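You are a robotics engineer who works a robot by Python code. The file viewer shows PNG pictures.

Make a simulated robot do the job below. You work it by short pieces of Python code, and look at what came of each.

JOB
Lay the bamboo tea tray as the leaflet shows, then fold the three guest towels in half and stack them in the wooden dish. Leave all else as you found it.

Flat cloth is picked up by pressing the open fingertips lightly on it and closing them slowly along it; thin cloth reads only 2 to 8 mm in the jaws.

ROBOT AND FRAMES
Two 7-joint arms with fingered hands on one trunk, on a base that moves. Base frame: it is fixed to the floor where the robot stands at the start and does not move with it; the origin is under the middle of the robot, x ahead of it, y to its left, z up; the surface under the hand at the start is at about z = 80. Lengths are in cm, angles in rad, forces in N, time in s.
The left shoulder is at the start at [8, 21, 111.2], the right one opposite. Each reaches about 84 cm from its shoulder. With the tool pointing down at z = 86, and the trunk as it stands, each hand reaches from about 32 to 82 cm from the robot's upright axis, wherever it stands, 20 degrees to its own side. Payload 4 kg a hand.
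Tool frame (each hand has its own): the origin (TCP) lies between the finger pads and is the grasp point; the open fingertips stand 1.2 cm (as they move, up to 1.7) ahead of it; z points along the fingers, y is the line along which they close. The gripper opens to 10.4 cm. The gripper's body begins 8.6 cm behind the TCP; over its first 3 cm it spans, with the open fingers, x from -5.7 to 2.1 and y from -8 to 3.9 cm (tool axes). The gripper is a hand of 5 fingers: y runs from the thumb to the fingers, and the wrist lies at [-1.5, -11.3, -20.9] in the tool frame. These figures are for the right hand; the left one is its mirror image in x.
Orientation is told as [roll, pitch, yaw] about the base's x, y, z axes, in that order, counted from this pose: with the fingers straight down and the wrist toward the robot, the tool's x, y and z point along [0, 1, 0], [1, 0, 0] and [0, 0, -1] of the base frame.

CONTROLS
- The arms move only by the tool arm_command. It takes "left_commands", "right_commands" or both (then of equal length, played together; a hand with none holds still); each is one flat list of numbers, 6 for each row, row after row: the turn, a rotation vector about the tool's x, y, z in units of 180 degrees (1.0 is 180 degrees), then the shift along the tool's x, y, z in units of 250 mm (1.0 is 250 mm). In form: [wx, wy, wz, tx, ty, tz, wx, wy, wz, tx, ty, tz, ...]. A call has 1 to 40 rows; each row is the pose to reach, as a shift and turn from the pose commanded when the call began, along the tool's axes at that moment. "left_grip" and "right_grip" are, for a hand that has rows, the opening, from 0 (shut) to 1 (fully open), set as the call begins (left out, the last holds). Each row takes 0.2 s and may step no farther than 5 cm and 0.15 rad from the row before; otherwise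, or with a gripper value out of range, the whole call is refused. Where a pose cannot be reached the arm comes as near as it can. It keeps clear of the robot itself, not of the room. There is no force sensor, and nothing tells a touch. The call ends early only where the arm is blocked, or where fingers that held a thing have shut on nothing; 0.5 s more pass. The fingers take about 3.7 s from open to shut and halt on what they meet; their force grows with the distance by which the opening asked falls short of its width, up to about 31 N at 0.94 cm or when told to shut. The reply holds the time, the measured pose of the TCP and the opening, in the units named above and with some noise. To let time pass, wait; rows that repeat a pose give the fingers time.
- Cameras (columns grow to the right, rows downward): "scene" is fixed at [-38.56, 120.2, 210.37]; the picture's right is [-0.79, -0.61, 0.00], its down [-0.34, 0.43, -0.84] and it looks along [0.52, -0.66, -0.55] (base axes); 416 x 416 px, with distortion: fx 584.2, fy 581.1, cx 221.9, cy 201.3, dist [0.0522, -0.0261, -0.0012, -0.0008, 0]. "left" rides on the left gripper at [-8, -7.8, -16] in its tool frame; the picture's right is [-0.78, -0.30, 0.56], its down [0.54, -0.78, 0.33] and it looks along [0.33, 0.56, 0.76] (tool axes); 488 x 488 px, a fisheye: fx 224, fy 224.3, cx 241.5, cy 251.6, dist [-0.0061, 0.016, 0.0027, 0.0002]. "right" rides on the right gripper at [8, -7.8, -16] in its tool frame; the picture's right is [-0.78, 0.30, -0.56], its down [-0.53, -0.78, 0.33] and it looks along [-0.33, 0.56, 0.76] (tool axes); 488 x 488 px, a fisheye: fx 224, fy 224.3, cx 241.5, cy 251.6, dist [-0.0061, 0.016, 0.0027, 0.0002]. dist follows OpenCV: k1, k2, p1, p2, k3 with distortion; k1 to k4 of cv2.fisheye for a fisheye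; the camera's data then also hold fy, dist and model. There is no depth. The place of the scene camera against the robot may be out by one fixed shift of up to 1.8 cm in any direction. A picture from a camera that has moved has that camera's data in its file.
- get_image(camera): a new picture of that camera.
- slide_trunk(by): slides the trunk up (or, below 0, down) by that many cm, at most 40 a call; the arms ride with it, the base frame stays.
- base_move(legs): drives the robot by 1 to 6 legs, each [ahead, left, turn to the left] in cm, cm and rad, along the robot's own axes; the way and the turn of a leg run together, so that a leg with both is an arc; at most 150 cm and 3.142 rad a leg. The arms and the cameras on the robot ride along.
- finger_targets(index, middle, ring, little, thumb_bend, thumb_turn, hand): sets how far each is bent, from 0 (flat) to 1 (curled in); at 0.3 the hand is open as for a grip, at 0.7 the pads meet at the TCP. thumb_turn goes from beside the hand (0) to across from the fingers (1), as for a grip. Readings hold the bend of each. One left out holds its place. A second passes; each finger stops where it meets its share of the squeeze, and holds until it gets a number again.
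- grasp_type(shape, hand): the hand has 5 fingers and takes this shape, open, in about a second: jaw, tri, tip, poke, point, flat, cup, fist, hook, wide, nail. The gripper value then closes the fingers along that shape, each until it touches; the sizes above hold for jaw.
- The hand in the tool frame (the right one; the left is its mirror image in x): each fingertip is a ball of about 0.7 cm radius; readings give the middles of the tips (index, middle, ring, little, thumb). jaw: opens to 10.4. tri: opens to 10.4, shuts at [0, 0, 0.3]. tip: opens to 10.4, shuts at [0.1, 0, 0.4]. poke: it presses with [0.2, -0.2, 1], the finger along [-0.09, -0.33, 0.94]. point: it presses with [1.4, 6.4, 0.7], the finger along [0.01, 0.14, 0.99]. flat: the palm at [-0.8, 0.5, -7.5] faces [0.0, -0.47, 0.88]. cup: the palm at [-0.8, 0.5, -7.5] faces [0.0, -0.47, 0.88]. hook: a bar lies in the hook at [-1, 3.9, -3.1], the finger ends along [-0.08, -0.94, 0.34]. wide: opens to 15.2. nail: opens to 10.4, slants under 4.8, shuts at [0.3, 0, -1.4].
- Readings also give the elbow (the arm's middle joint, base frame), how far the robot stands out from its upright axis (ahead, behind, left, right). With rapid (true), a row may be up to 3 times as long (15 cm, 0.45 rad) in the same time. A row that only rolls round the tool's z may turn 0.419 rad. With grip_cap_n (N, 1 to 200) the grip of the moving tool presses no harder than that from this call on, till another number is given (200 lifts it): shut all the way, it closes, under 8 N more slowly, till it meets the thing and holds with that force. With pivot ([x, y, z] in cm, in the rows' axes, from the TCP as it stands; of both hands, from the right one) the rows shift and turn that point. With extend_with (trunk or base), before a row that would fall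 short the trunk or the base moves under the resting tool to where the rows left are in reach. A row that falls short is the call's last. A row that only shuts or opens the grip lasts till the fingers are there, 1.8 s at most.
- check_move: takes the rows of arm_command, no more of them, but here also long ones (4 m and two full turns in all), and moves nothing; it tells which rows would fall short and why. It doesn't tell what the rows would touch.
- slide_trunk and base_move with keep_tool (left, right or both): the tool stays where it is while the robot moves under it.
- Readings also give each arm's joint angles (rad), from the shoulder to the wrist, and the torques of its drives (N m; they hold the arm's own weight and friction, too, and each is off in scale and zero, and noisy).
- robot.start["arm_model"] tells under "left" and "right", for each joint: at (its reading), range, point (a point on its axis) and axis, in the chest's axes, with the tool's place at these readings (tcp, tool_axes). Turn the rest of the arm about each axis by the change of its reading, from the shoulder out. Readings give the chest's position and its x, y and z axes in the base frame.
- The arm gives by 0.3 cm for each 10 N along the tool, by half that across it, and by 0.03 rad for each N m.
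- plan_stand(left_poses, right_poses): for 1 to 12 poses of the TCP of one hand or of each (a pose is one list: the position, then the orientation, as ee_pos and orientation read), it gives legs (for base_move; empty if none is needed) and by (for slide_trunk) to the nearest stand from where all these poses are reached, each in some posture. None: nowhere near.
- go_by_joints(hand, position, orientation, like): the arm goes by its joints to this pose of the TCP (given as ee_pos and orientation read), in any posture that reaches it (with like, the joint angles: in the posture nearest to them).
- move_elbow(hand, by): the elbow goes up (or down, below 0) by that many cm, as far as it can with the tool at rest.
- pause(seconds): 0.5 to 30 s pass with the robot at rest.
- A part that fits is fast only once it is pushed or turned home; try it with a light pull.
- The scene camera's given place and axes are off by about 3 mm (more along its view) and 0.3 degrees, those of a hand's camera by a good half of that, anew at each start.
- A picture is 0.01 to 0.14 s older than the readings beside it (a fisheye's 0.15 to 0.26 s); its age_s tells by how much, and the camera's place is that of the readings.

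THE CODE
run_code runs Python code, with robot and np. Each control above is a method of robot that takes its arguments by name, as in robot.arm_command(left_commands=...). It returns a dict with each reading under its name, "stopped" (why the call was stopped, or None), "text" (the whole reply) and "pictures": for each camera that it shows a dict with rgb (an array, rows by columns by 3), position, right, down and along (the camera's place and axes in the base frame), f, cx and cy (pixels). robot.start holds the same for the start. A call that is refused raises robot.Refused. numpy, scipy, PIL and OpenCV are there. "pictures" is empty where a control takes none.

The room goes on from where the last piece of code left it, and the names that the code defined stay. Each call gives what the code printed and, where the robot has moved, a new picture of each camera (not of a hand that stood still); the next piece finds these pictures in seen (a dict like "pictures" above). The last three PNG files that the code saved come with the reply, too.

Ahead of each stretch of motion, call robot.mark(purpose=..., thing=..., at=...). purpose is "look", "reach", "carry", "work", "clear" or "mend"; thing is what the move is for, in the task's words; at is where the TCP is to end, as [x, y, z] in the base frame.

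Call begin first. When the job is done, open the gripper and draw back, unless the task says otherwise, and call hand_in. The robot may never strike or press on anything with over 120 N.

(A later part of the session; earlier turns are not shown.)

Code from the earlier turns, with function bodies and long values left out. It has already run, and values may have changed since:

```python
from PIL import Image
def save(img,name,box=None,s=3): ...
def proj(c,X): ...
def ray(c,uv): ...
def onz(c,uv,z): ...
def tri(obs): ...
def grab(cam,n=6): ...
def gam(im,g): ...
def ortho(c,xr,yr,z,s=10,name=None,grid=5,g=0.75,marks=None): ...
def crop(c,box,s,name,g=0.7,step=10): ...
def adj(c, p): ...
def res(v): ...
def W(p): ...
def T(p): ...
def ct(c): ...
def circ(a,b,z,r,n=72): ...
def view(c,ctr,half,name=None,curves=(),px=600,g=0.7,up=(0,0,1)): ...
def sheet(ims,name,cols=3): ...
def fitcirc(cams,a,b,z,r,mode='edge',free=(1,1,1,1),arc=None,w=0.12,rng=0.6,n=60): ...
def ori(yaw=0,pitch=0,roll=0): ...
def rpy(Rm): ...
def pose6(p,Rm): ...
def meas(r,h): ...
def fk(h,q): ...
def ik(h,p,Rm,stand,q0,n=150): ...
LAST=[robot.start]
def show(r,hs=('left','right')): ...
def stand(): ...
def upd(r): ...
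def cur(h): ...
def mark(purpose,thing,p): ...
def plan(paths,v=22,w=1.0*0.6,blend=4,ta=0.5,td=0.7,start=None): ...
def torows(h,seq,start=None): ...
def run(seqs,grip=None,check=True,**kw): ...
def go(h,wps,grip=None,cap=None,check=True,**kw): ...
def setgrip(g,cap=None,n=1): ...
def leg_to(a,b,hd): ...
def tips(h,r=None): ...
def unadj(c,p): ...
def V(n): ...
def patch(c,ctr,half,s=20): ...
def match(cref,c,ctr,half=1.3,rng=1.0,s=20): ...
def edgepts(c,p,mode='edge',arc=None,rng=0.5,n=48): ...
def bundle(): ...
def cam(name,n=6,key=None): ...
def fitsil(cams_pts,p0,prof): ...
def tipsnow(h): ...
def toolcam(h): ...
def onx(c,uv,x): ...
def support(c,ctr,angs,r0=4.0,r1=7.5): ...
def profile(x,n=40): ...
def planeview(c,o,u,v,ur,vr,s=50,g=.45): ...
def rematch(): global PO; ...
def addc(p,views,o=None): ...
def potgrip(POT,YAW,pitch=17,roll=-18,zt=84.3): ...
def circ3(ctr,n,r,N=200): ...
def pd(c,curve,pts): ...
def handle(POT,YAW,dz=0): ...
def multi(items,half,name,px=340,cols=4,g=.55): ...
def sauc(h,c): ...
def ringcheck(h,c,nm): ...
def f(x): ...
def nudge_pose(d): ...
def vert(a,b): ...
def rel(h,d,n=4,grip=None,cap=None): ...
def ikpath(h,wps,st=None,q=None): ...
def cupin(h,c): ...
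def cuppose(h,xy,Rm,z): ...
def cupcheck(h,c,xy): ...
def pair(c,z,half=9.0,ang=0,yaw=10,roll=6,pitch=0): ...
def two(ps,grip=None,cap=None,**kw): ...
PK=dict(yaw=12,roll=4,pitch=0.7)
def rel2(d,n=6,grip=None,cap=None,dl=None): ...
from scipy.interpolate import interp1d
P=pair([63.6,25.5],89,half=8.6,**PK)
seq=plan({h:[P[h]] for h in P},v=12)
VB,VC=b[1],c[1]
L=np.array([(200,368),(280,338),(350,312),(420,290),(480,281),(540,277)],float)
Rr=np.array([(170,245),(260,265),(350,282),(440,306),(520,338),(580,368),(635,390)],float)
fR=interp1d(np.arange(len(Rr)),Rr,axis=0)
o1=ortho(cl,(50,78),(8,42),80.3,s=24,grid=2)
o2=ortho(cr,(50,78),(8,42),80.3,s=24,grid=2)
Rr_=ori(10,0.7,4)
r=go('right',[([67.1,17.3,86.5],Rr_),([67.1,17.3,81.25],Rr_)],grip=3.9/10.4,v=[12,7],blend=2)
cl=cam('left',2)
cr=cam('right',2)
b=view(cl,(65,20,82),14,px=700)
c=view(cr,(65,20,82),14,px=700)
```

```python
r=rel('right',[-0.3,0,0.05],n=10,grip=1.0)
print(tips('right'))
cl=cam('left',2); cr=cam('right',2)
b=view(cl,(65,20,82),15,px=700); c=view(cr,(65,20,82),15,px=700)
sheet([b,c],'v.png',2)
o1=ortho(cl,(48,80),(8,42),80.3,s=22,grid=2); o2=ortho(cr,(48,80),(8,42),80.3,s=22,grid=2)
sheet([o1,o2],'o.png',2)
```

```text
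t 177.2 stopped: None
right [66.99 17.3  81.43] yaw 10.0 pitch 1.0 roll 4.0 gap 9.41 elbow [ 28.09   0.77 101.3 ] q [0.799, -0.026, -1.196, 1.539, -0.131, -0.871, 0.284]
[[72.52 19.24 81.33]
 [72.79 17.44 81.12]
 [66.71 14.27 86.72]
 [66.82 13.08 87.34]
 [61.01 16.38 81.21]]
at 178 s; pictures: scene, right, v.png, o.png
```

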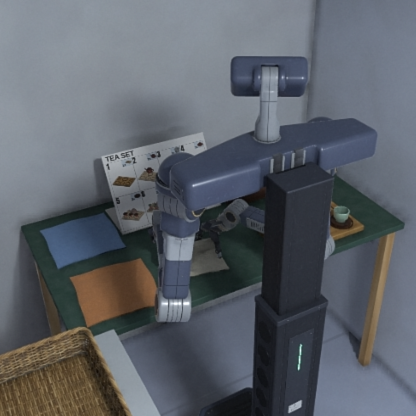

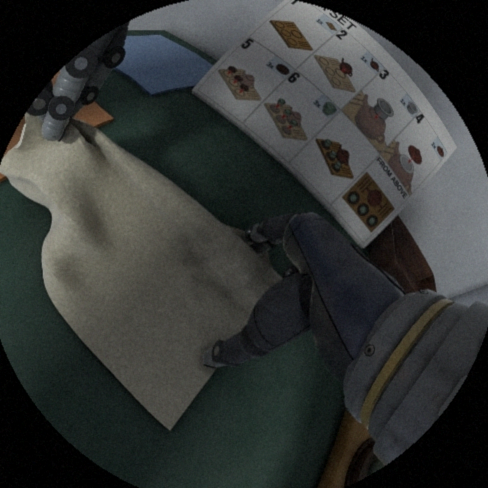

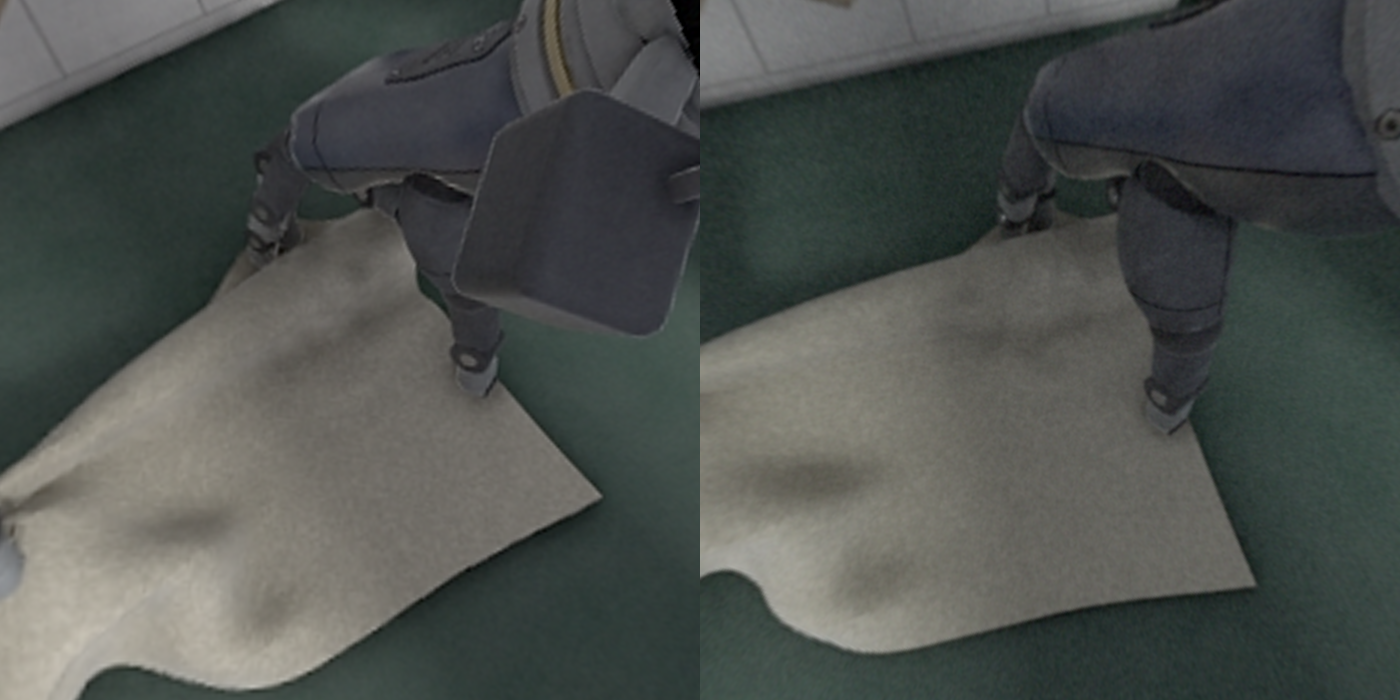

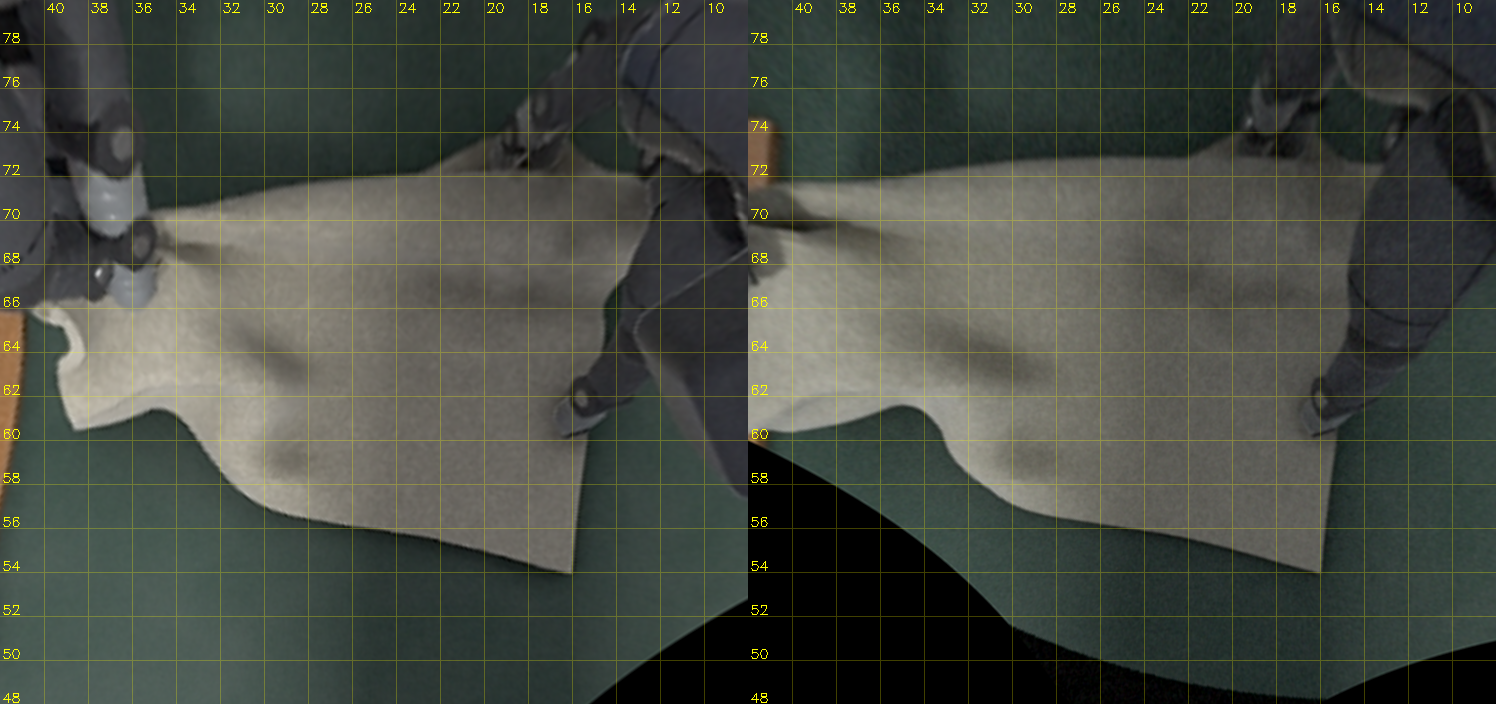

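```python
p0=cur('right')[0]; print(p0)
R1=ori(10,0.0,3)
mark('mend','cream guest towel',[70.7,17.6,81.4])
r=go('right',[([67.4,17.3,81.38],R1),([70.7,17.7,81.38],R1),([70.7,17.7,83.5],R1)],v=[6,6,10],blend=0.4)
R2=ori(10,1.5,1)
mark('mend','cream guest towel',[66.6,19,84.5])
r=go('right',[([66.6,19,84.5],R2)],grip=6.0/10.4,v=6)
cl=cam('left',2); cr=cam('right',2)
b=view(cl,(65,20,82),15,px=700); c=view(cr,(65,20,82),15,px=700)
sheet([b,c],'v.png',2)
o1=ortho(cl,(48,82),(8,42),80.3,s=22,grid=2); o2=ortho(cr,(48,82),(8,42),80.3,s=22,grid=2)
sheet([o1,o2],'o.png',2); print(tips('right'))
```

```text
[66.99 17.3  81.43]
t 180.8 stopped: None
right [70.69 17.65 83.43] yaw 9.8 pitch -0.2 roll 3.1 gap 9.47 elbow [ 35.91  -5.   102.2 ] q [0.599, 0.288, -1.243, 1.482, -0.003, -0.986, 0.56]
t 182.9 stopped: None
right [66.55 19.07 84.46] yaw 9.8 pitch 1.7 roll 1.0 gap 5.94 elbow [ 29.82  -0.98 101.2 ] q [0.721, 0.049, -1.29, 1.62, -0.229, -1.009, 0.476]
[[70.03 20.56 84.23]
 [70.4  18.76 84.15]
 [66.14 16.3  89.89]
 [66.23 15.28 90.54]
 [62.91 18.47 84.03]]
at 183 s; pictures: scene, right, v.png, o.png
```

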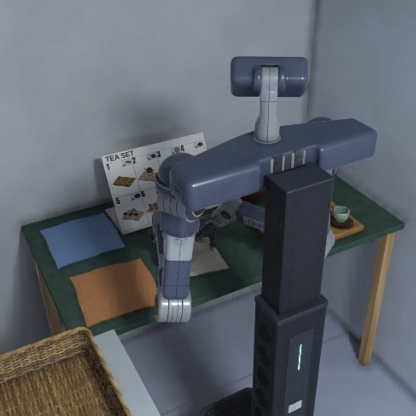

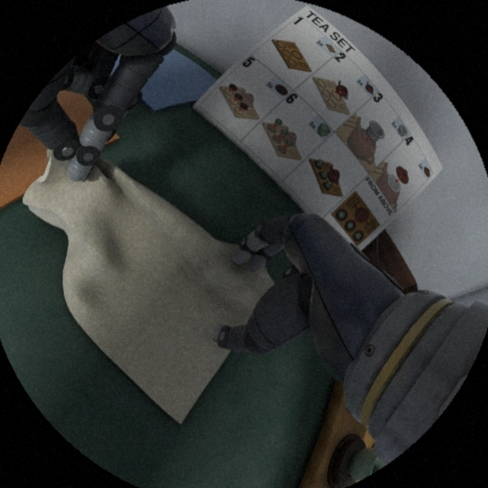

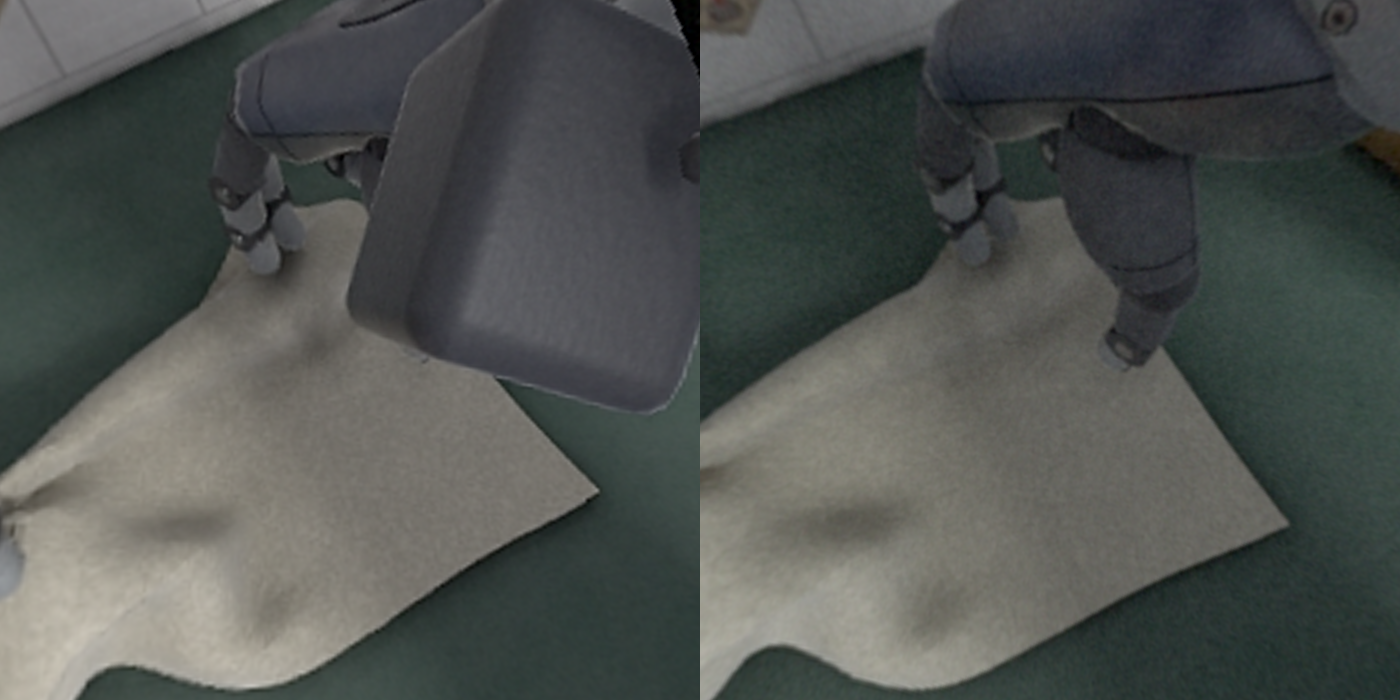

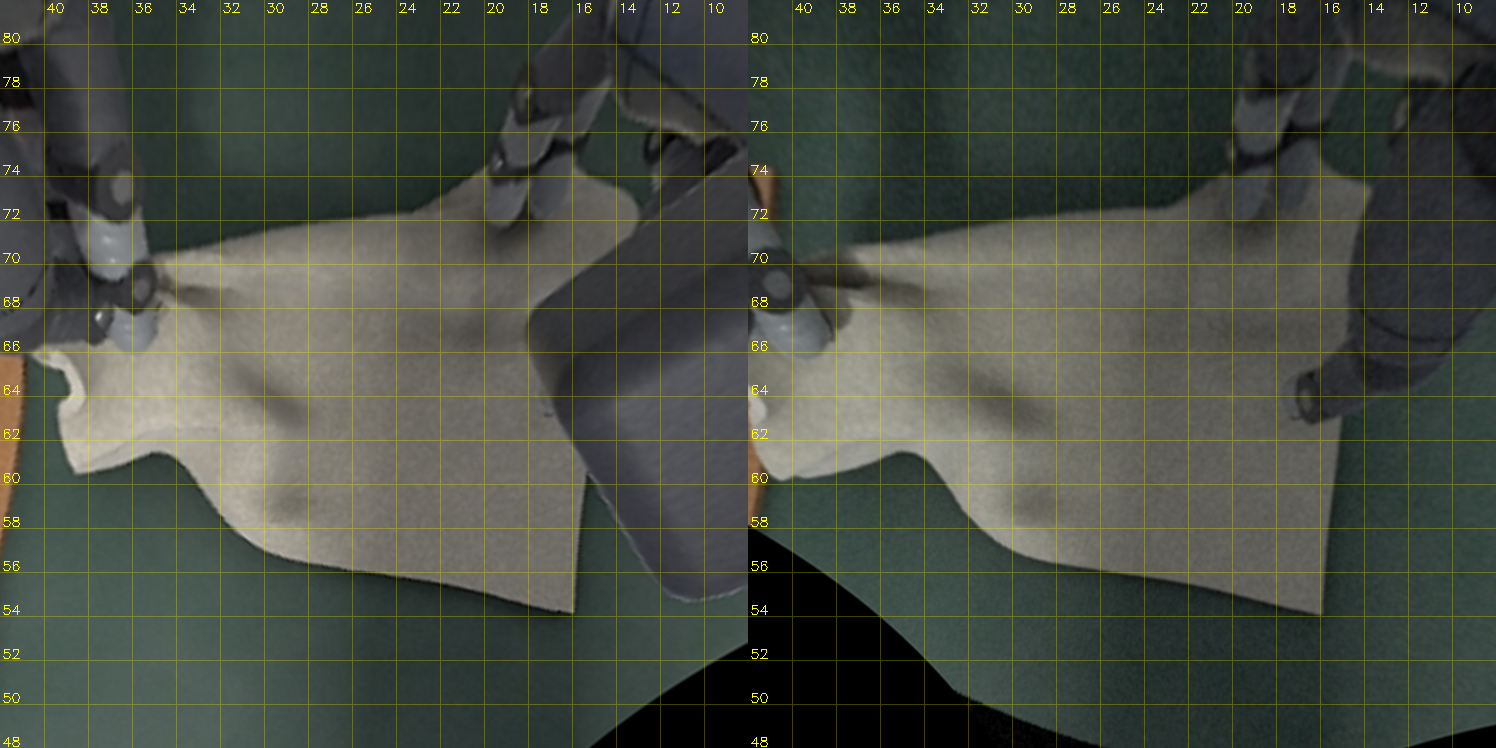

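```python
print(LAST[0]['right_fingertips'])
def chk2(P):
    seq=plan({h:[P[h]] for h in P}); a={h+'_commands':torows(h,seq[h],cur(h)) for h in seq}
    return robot.check_move(**a)['text']
print(chk2({'right':(np.array([67,18.6,81.3]),ori(0,1,0.5))}))
for half,yaw,roll in [(9,12,4),(9,0,0),(10,0,0),(10.5,0,0),(11,0,0),(10,0,4),(9.5,0,6),(9,0,8),(10,4,2),(9,6,4)]:
    print(half,yaw,roll,chk2(pair([63.5,25],90,half=half,yaw=yaw,roll=roll,pitch=1))[:260])
```

```text
[[0.87, 3.68, 0.36], [-0.96, 3.74, 0.41], [-2.56, -0.71, -5.5], [-3.57, -0.77, -6.17], [0.02, -3.7, 0.32]]
every row is in reach
right fingertips at the last pose, as now bent (base frame): [[72.6, -10.2, 81.0], [71.9, -11.7, 81.0], [67.1, -11.5, 86.8], [66.6, -12.5, 87.5], [65.5, -8.0, 81.0]]
9 12 4 every row is in reach
left fingertips at the last pose, as now bent (base frame): [[70.9, 5.9, 89.9], [73.3, 6.7, 89.5], [73.0, 8.9, 96.4], [73.7, 9.9, 96.8], [71.9, 6.3, 90.0]]
right fingertips at the last pose, as now bent (base frame): [[68.4, -10.4, 89.7],
9 0 0 every row is in reach
left fingertips at the last pose, as now bent (base frame): [[70.9, 5.7, 89.9], [73.1, 7.1, 89.6], [72.3, 8.6, 96.6], [72.6, 9.8, 97.1], [71.8, 6.3, 90.0]]
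right fingertips at the last pose, as now bent (base frame): [[68.4, -11.2, 89.7],
10 0 0 every row is in reach
left fingertips at the last pose, as now bent (base frame): [[71.3, 6.7, 89.9], [73.5, 8.0, 89.6], [72.7, 9.6, 96.6], [73.0, 10.7, 97.1], [72.2, 7.3, 90.0]]
right fingertips at the last pose, as now bent (base frame): [[68.0, -12.1, 89.7]
10.5 0 0 every row is in reach
left fingertips at the last pose, as now bent (base frame): [[71.5, 7.1, 89.9], [73.7, 8.4, 89.6], [72.9, 10.0, 96.6], [73.2, 11.2, 97.1], [72.4, 7.7, 90.0]]
right fingertips at the last pose, as now bent (base frame): [[67.8, -12.6, 89.7
11 0 0 every row is in reach
left fingertips at the last pose, as now bent (base frame): [[71.7, 7.6, 89.9], [73.9, 8.9, 89.6], [73.0, 10.5, 96.6], [73.4, 11.6, 97.1], [72.6, 8.2, 90.0]]
right fingertips at the last pose, as now bent (base frame): [[67.6, -13.0, 89.7
10 0 4 every row is in reach
left fingertips at the last pose, as now bent (base frame): [[71.3, 6.7, 89.9], [73.5, 8.0, 89.5], [72.8, 10.0, 96.4], [73.2, 11.2, 96.8], [72.2, 7.3, 90.0]]
right fingertips at the last pose, as now bent (base frame): [[68.0, -12.1, 89.7
9.5 0 6 every row is in reach
left fingertips at the last pose, as now bent (base frame): [[71.1, 6.2, 89.9], [73.3, 7.5, 89.5], [72.7, 9.7, 96.3], [73.1, 10.9, 96.7], [72.0, 6.8, 90.0]]
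right fingertips at the last pose, as now bent (base frame): [[68.2, -11.6, 89.8]
9 0 8 every row is in reach
left fingertips at the last pose, as now bent (base frame): [[70.9, 5.7, 90.0], [73.1, 7.0, 89.4], [72.6, 9.5, 96.2], [73.0, 10.7, 96.5], [71.8, 6.3, 90.0]]
right fingertips at the last pose, as now bent (base frame): [[68.4, -11.1, 89.8]
10 4 2 every row is in reach
left fingertips at the last pose, as now bent (base frame): [[71.3, 6.7, 89.9], [73.6, 7.9, 89.5], [72.9, 9.7, 96.5], [73.4, 10.9, 96.9], [72.2, 7.2, 90.0]]
right fingertips at the last pose, as now bent (base frame): [[68.0, -11.8, 89.7]
9 6 4 every row is in reach
left fingertips at the last pose, as now bent (base frame): [[70.9, 5.8, 89.9], [73.2, 6.9, 89.5], [72.7, 9.0, 96.4], [73.3, 10.1, 96.8], [71.9, 6.3, 90.0]]
right fingertips at the last pose, as now bent (base frame): [[68.4, -10.8, 89.7]
at 183 s; pictures: scene
```

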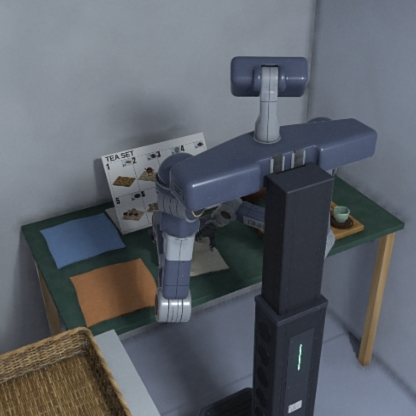

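```python
R2=ori(0,0.7,0)
mark('mend','cream guest towel',[67.0,18.5,81.3])
r=go('right',[([67.0,18.5,82.6],R2),([67.0,18.5,81.2],R2)],v=[8,5],blend=1)
print(tips('right'))
cl=cam('left',2); cr=cam('right',2)
b=view(cl,(66,20,81),12,px=700); c=view(cr,(66,20,81),12,px=700)
sheet([b,c],'v.png',2)
o1=ortho(cl,(48,82),(8,42),80.3,s=22,grid=2); o2=ortho(cr,(48,82),(8,42),80.3,s=22,grid=2)
sheet([o1,o2],'o.png',2)
```

```text
t 184.5 stopped: None
right [67.13 18.48 81.6 ] yaw -0.0 pitch 1.5 roll -0.1 gap 5.94 elbow [ 32.41  -2.7  101.4 ] q [0.602, 0.141, -1.316, 1.496, -0.351, -1.042, 0.846]
[[70.77 19.34 81.22]
 [70.94 17.57 81.31]
 [66.28 15.93 87.08]
 [66.2  14.92 87.76]
 [63.29 18.51 81.14]]
at 184 s; pictures: scene, right, v.png, o.png
```

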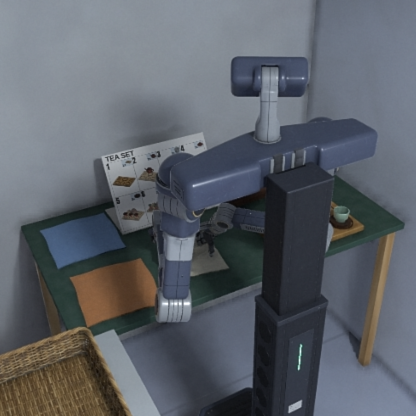

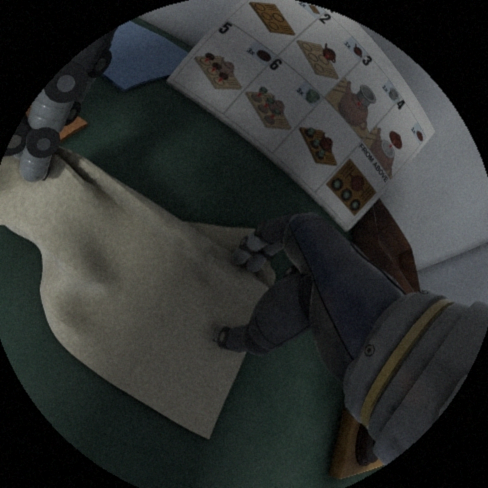

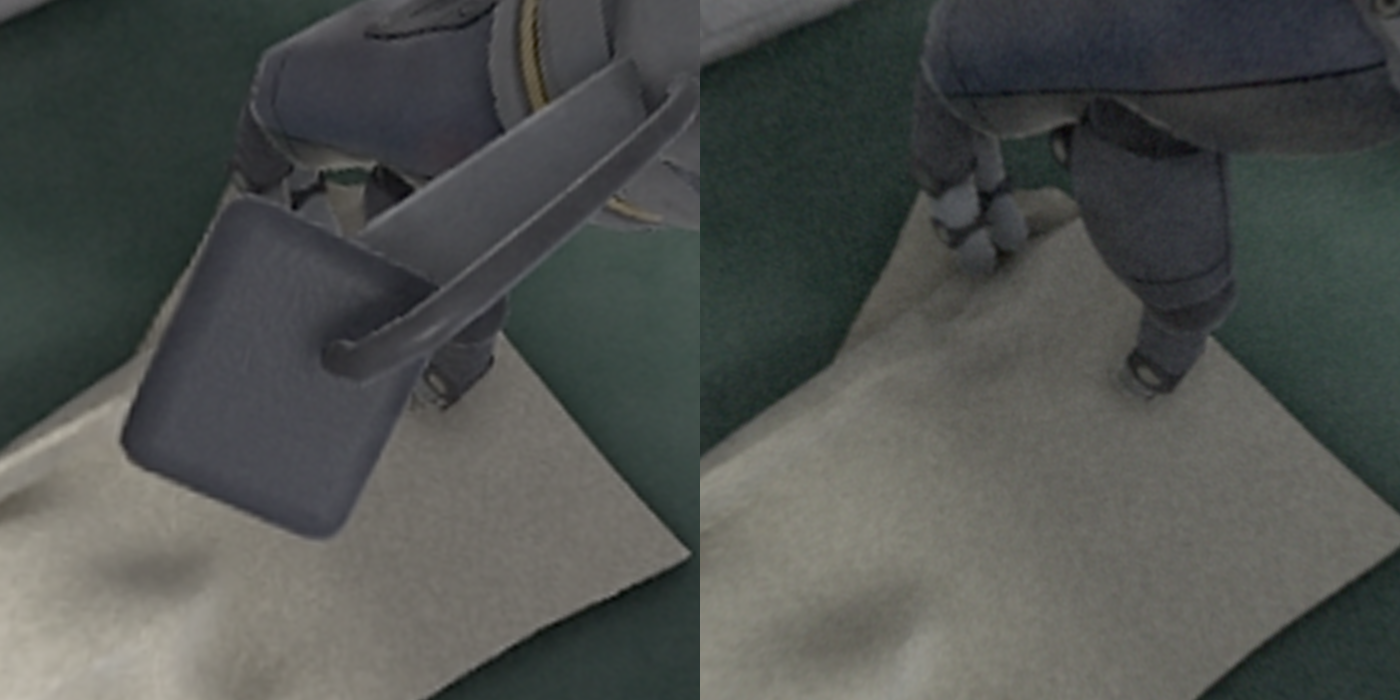

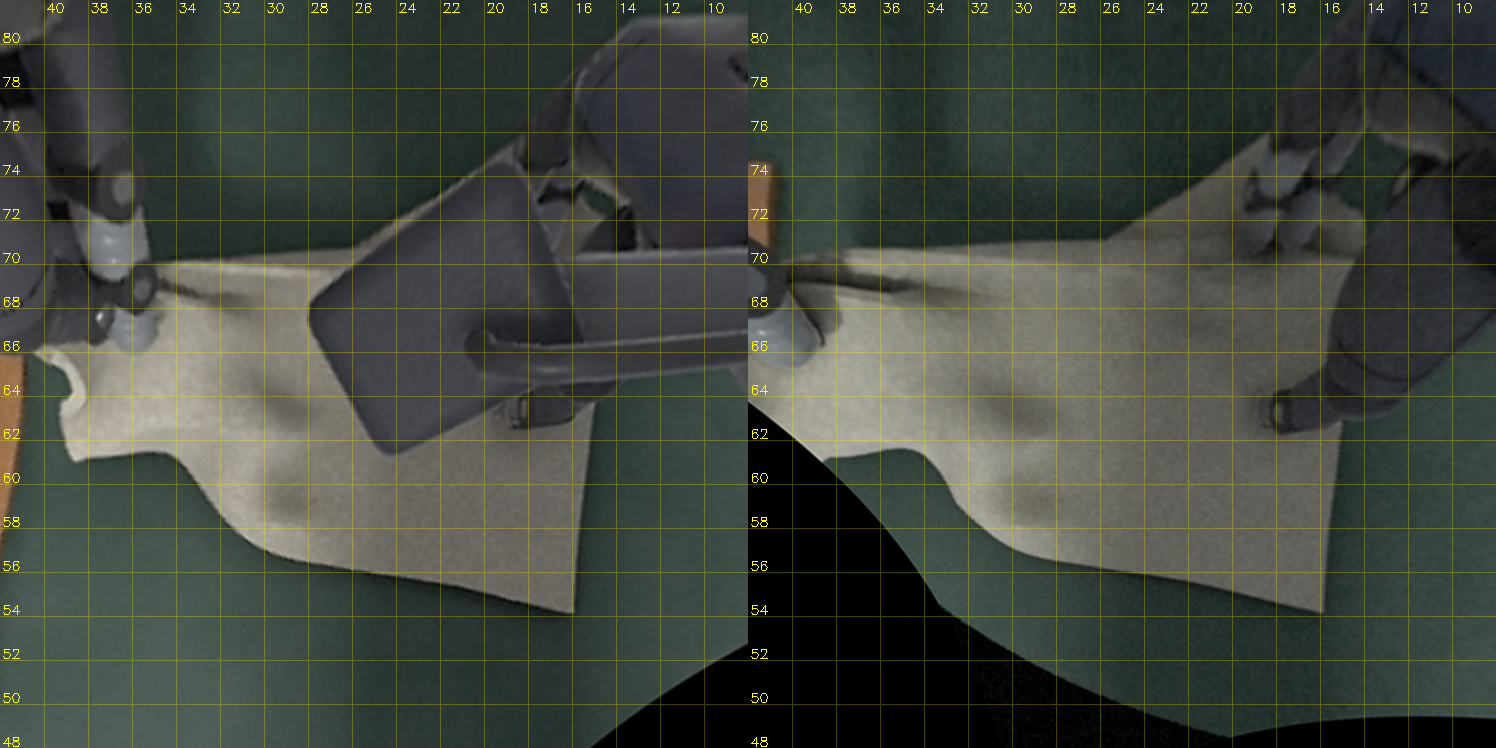

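```python
r=setgrip({'right':2.0/10.4},cap=14,n=1)
print(tips('right'), r['right_fingertips'], r['right_joint torques'])
cr=cam('right',3); cl=cam('left',2)
c=view(cr,(66,20,81),12,px=748); o2=ortho(cr,(48,82),(8,42),80.3,s=22,grid=2)
sheet([c,o2],'o.png',2)
```

```text
t 186.2 stopped: None
right [67.28 18.48 81.56] yaw -0.0 pitch 1.6 roll -0.0 gap 2.34 elbow [ 32.41  -2.7  101.4 ] q [0.602, 0.141, -1.314, 1.494, -0.351, -1.038, 0.848]
[[70.1  19.25 81.14]
 [68.49 17.62 81.37]
 [66.46 15.99 87.66]
 [66.32 14.86 88.14]
 [66.68 18.6  81.51]] [[0.77, 2.81, 0.5], [-0.86, 1.21, 0.22], [-2.49, -0.65, -6.12], [-3.62, -0.77, -6.6], [0.12, -0.6, 0.03]] [0.11, 1.81, -0.65, 2.93, 0.26, -0.78, -0.18]
at 186 s; pictures: scene, right, o.png
```

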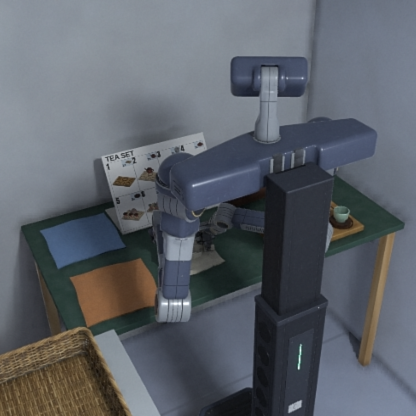

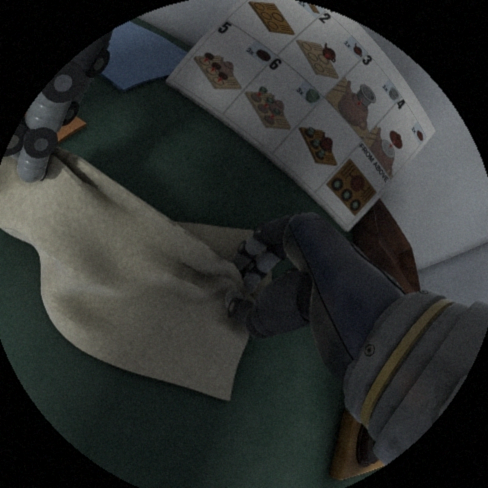

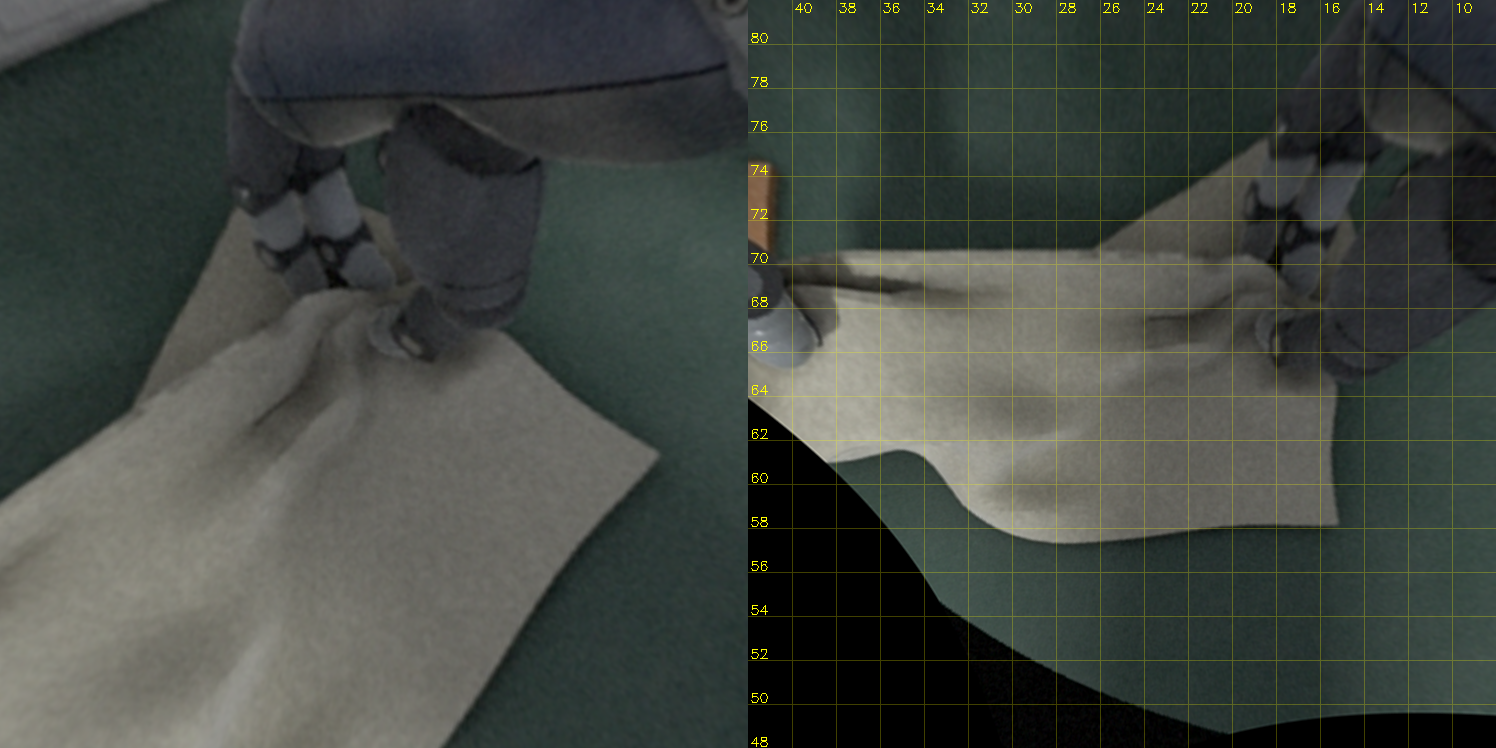

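```python
cr=cam('right',10); cl=cam('left',4)
c=view(cr,(68,18.5,81.3),4.5,px=748,g=0.6); d=view(cl,(68,18.5,81.3),8,px=748,g=0.6)
sheet([c,d],'o.png',2)
```

```text
at 186 s; pictures: o.png
```

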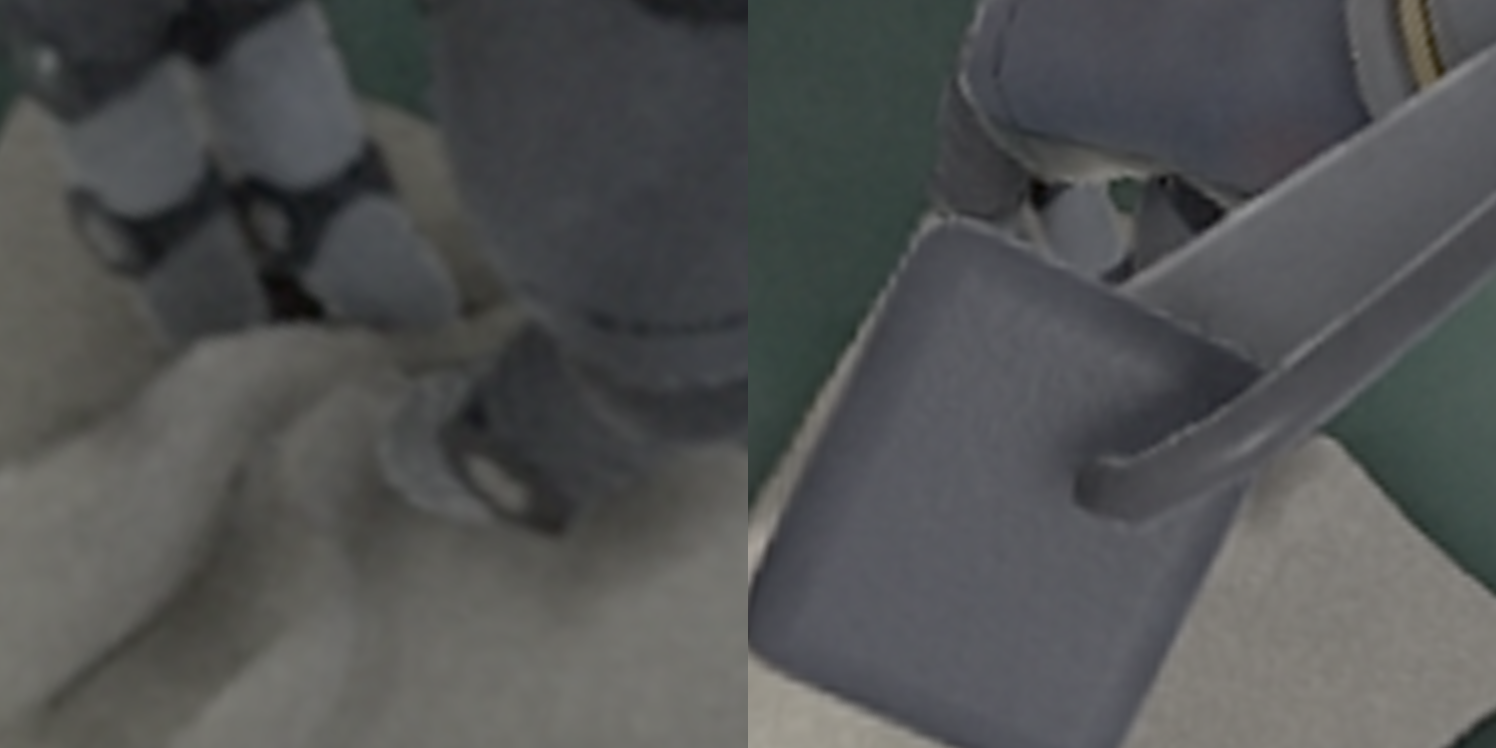

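```python
p0=cur('right')[0]; print(p0)
r=rel('right',[0,0,0.15],n=6,grip=0.0,cap=14)
print(tips('right'), r['right_fingertips'], r['right_bend'], r['right_joint torques'])
cr=cam('right',8)
c=view(cr,(68,18.5,81.3),4.5,px=748,g=0.6); d=view(cr,(66,20,81),12,px=748,g=0.6)
sheet([c,d],'o.png',2)
```

```text
[67.28 18.48 81.56]
t 187.9 stopped: None
right [67.08 18.49 81.47] yaw -0.0 pitch 1.1 roll -0.1 gap 1.58 elbow [ 32.5   -2.66 101.4 ] q [0.6, 0.143, -1.314, 1.494, -0.344, -1.047, 0.846]
[[68.92 19.27 81.33]
 [68.14 17.61 81.13]
 [66.62 15.96 88.05]
 [66.29 14.91 88.57]
 [66.5  18.56 81.36]] [[0.78, 1.84, 0.17], [-0.88, 1.06, 0.36], [-2.54, -0.33, -6.58], [-3.59, -0.65, -7.11], [0.07, -0.58, 0.1]] [0.62, 0.67, 1.0, 1.0, 0.66, 1.0] [0.3, 3.8, 0.06, 4.09, -0.26, -0.07, -0.05]
at 188 s; pictures: scene, right, o.png
```

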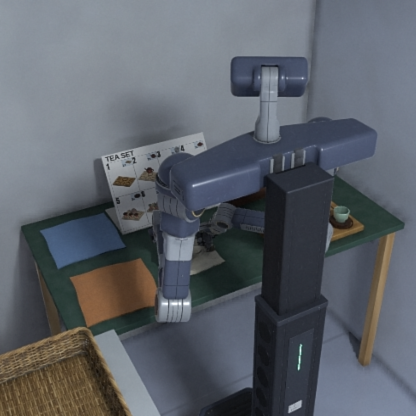

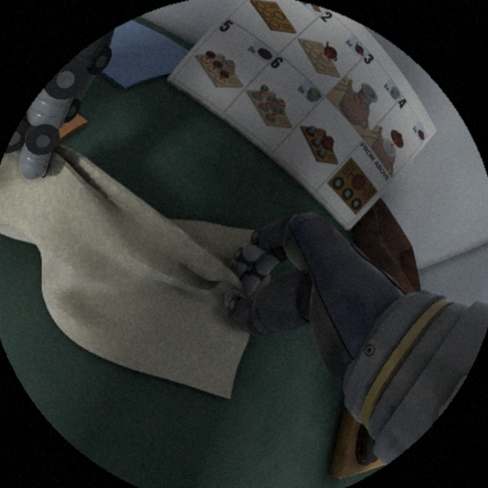

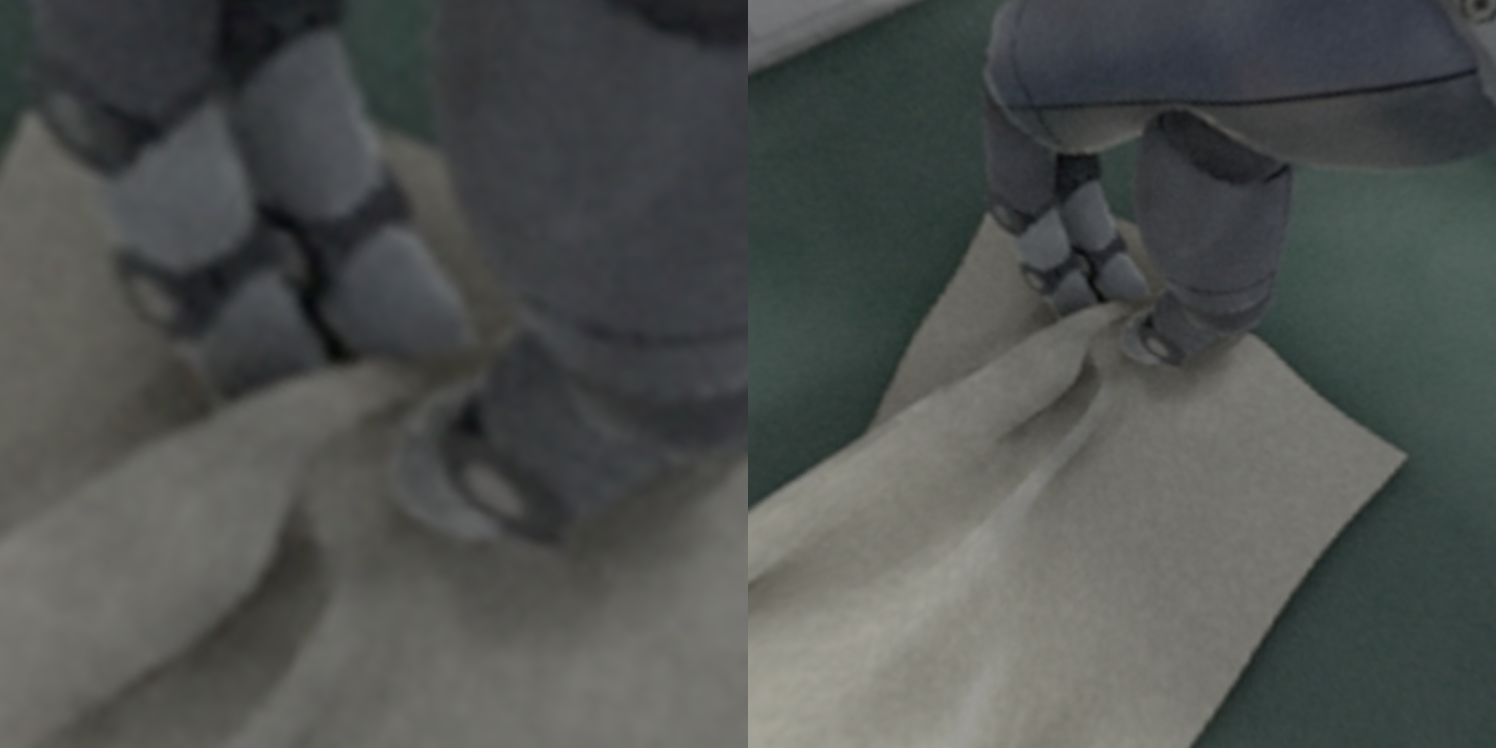

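```python
P1={'left':(np.array([63.6,34.4,89.8]),ori(-12,0.7,-4)),'right':(np.array([66.2,17.8,86]),ori(8,0.7,3))}
P2=pair([65,26],98,half=8.7,**PK)
mark('work','cream guest towel',[65,17.3,98])
r=two([P1,P2],v=[7,12],blend=2)
print(r['left_fingertips'],r['right_fingertips'])
cs=cam('scene',3); cl=cam('left',3); cr=cam('right',3)
a=view(cs,(65,26,90),20,px=600); b=view(cl,(65,26,91),18,px=600); c=view(cr,(65,26,91),18,px=600)
sheet([a,b,c],'v.png',3)
```

```text
t 190.6 stopped: None
left [64.94 34.66 98.03] yaw -12.2 pitch 0.6 roll -4.1 gap 0.0 elbow [ 29.64  41.4  101.2 ] q [-1.026, 0.072, 0.932, 2.086, 0.082, -1.48, -0.093]
right [65.11 17.23 97.92] yaw 11.9 pitch 0.4 roll 3.8 gap 1.22 elbow [ 36.11  -5.46 102.4 ] q [0.635, 0.305, -1.229, 2.0, 0.063, -1.478, 0.499]
[[-0.71, -0.59, 0.12], [1.42, 0.94, 0.42], [2.47, -0.37, -6.56], [3.7, -0.5, -7.18], [0.18, 0.06, 0.03]] [[0.81, 1.79, 0.33], [-0.91, 1.0, 0.4], [-2.54, -0.33, -6.58], [-3.59, -0.65, -7.11], [0.21, -0.68, 0.2]]
at 192 s; pictures: scene, right, left, v.png
```

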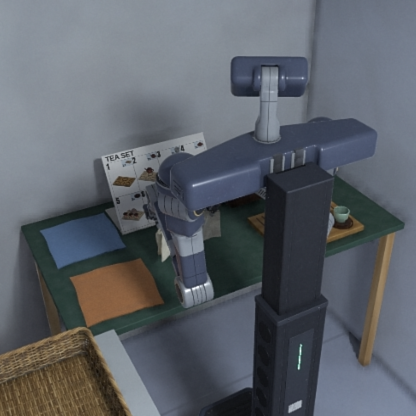

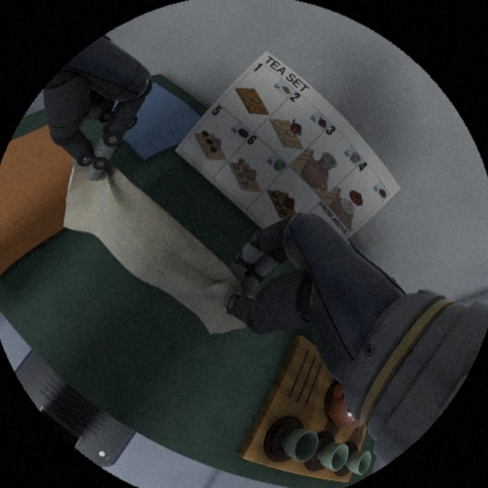

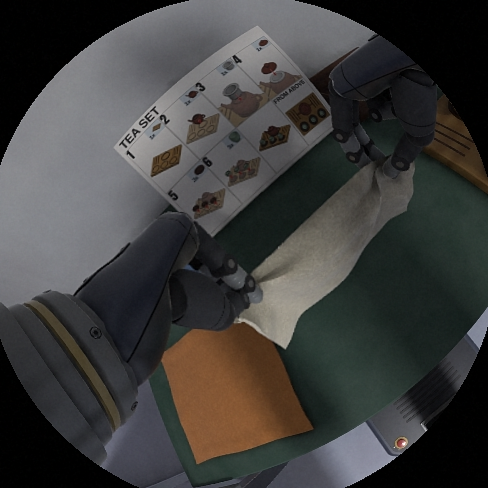

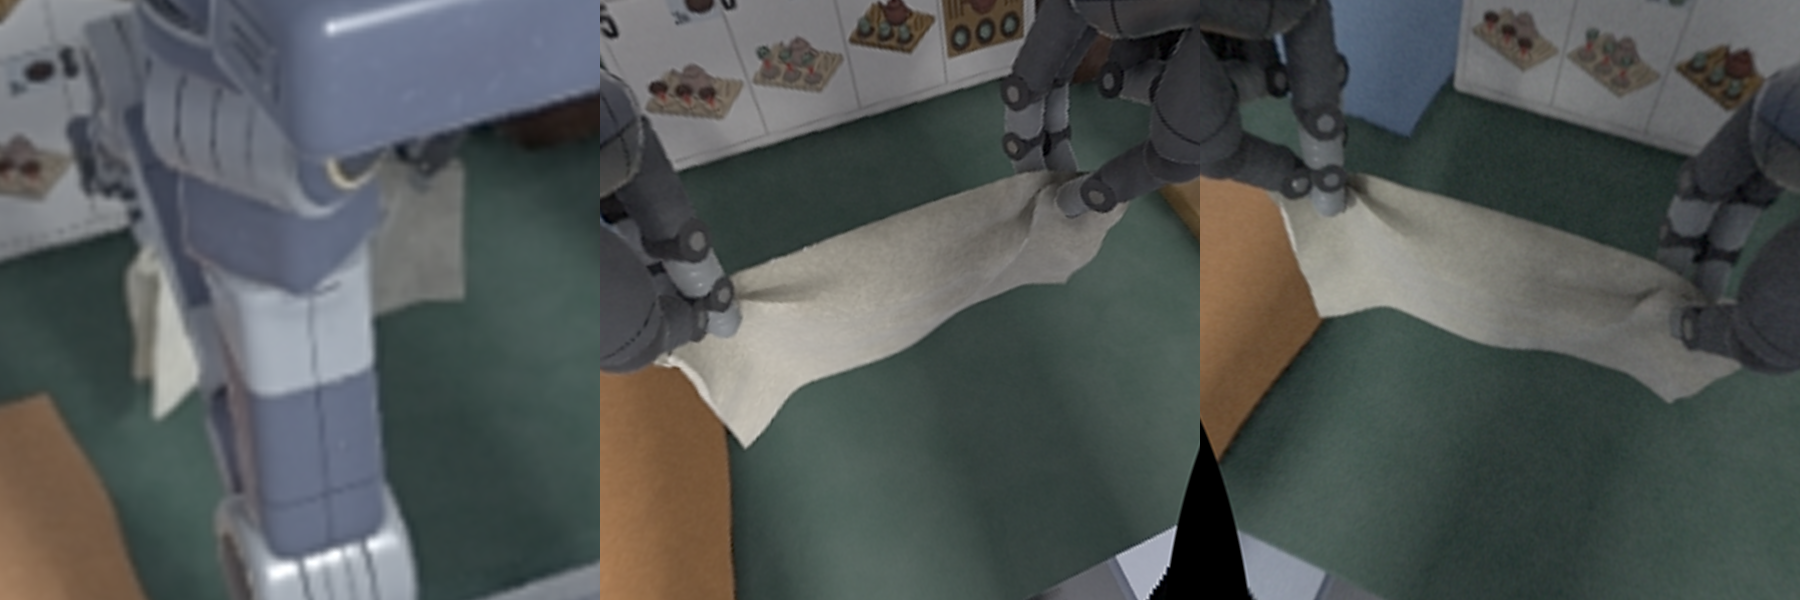

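```python
cs=cam('scene',10)
a=view(cs,(65,26,91),15,px=800); b=view(cl,(65,26,91),15,px=800); c=view(cr,(65,26,91),15,px=800)
sheet([b,c],'v.png',2); Image.fromarray(a[0]).save('s.png'); VA,VB,VC=a[1],b[1],c[1]
k=800/600*18/15
f=lambda p:(400+(p[0]-300)*k,400+(p[1]-300)*k)
print('NL',tri([(VB,f((146,448))),(VC,f((122,317)))]))
print('NR',tri([(VB,f((464,283))),(VC,f((471,402)))]))
print(proj(VA,tips('left')),proj(VA,tips('right')))
```

```text
NL (array([61.05, 37.87, 86.57]), [0.07, 0.07])
NR (array([63.71, 13.86, 86.84]), [0.14, 0.14])
[[206.25 313.19]
 [141.53 306.38]
 [100.1  175.54]
 [ 64.69 169.63]
 [178.51 305.42]] [[564.47 181.97]
 [613.19 180.21]
 [685.25  23.89]
 [713.98   7.68]
 [618.43 204.7 ]]
at 192 s; pictures: v.png, s.png
```

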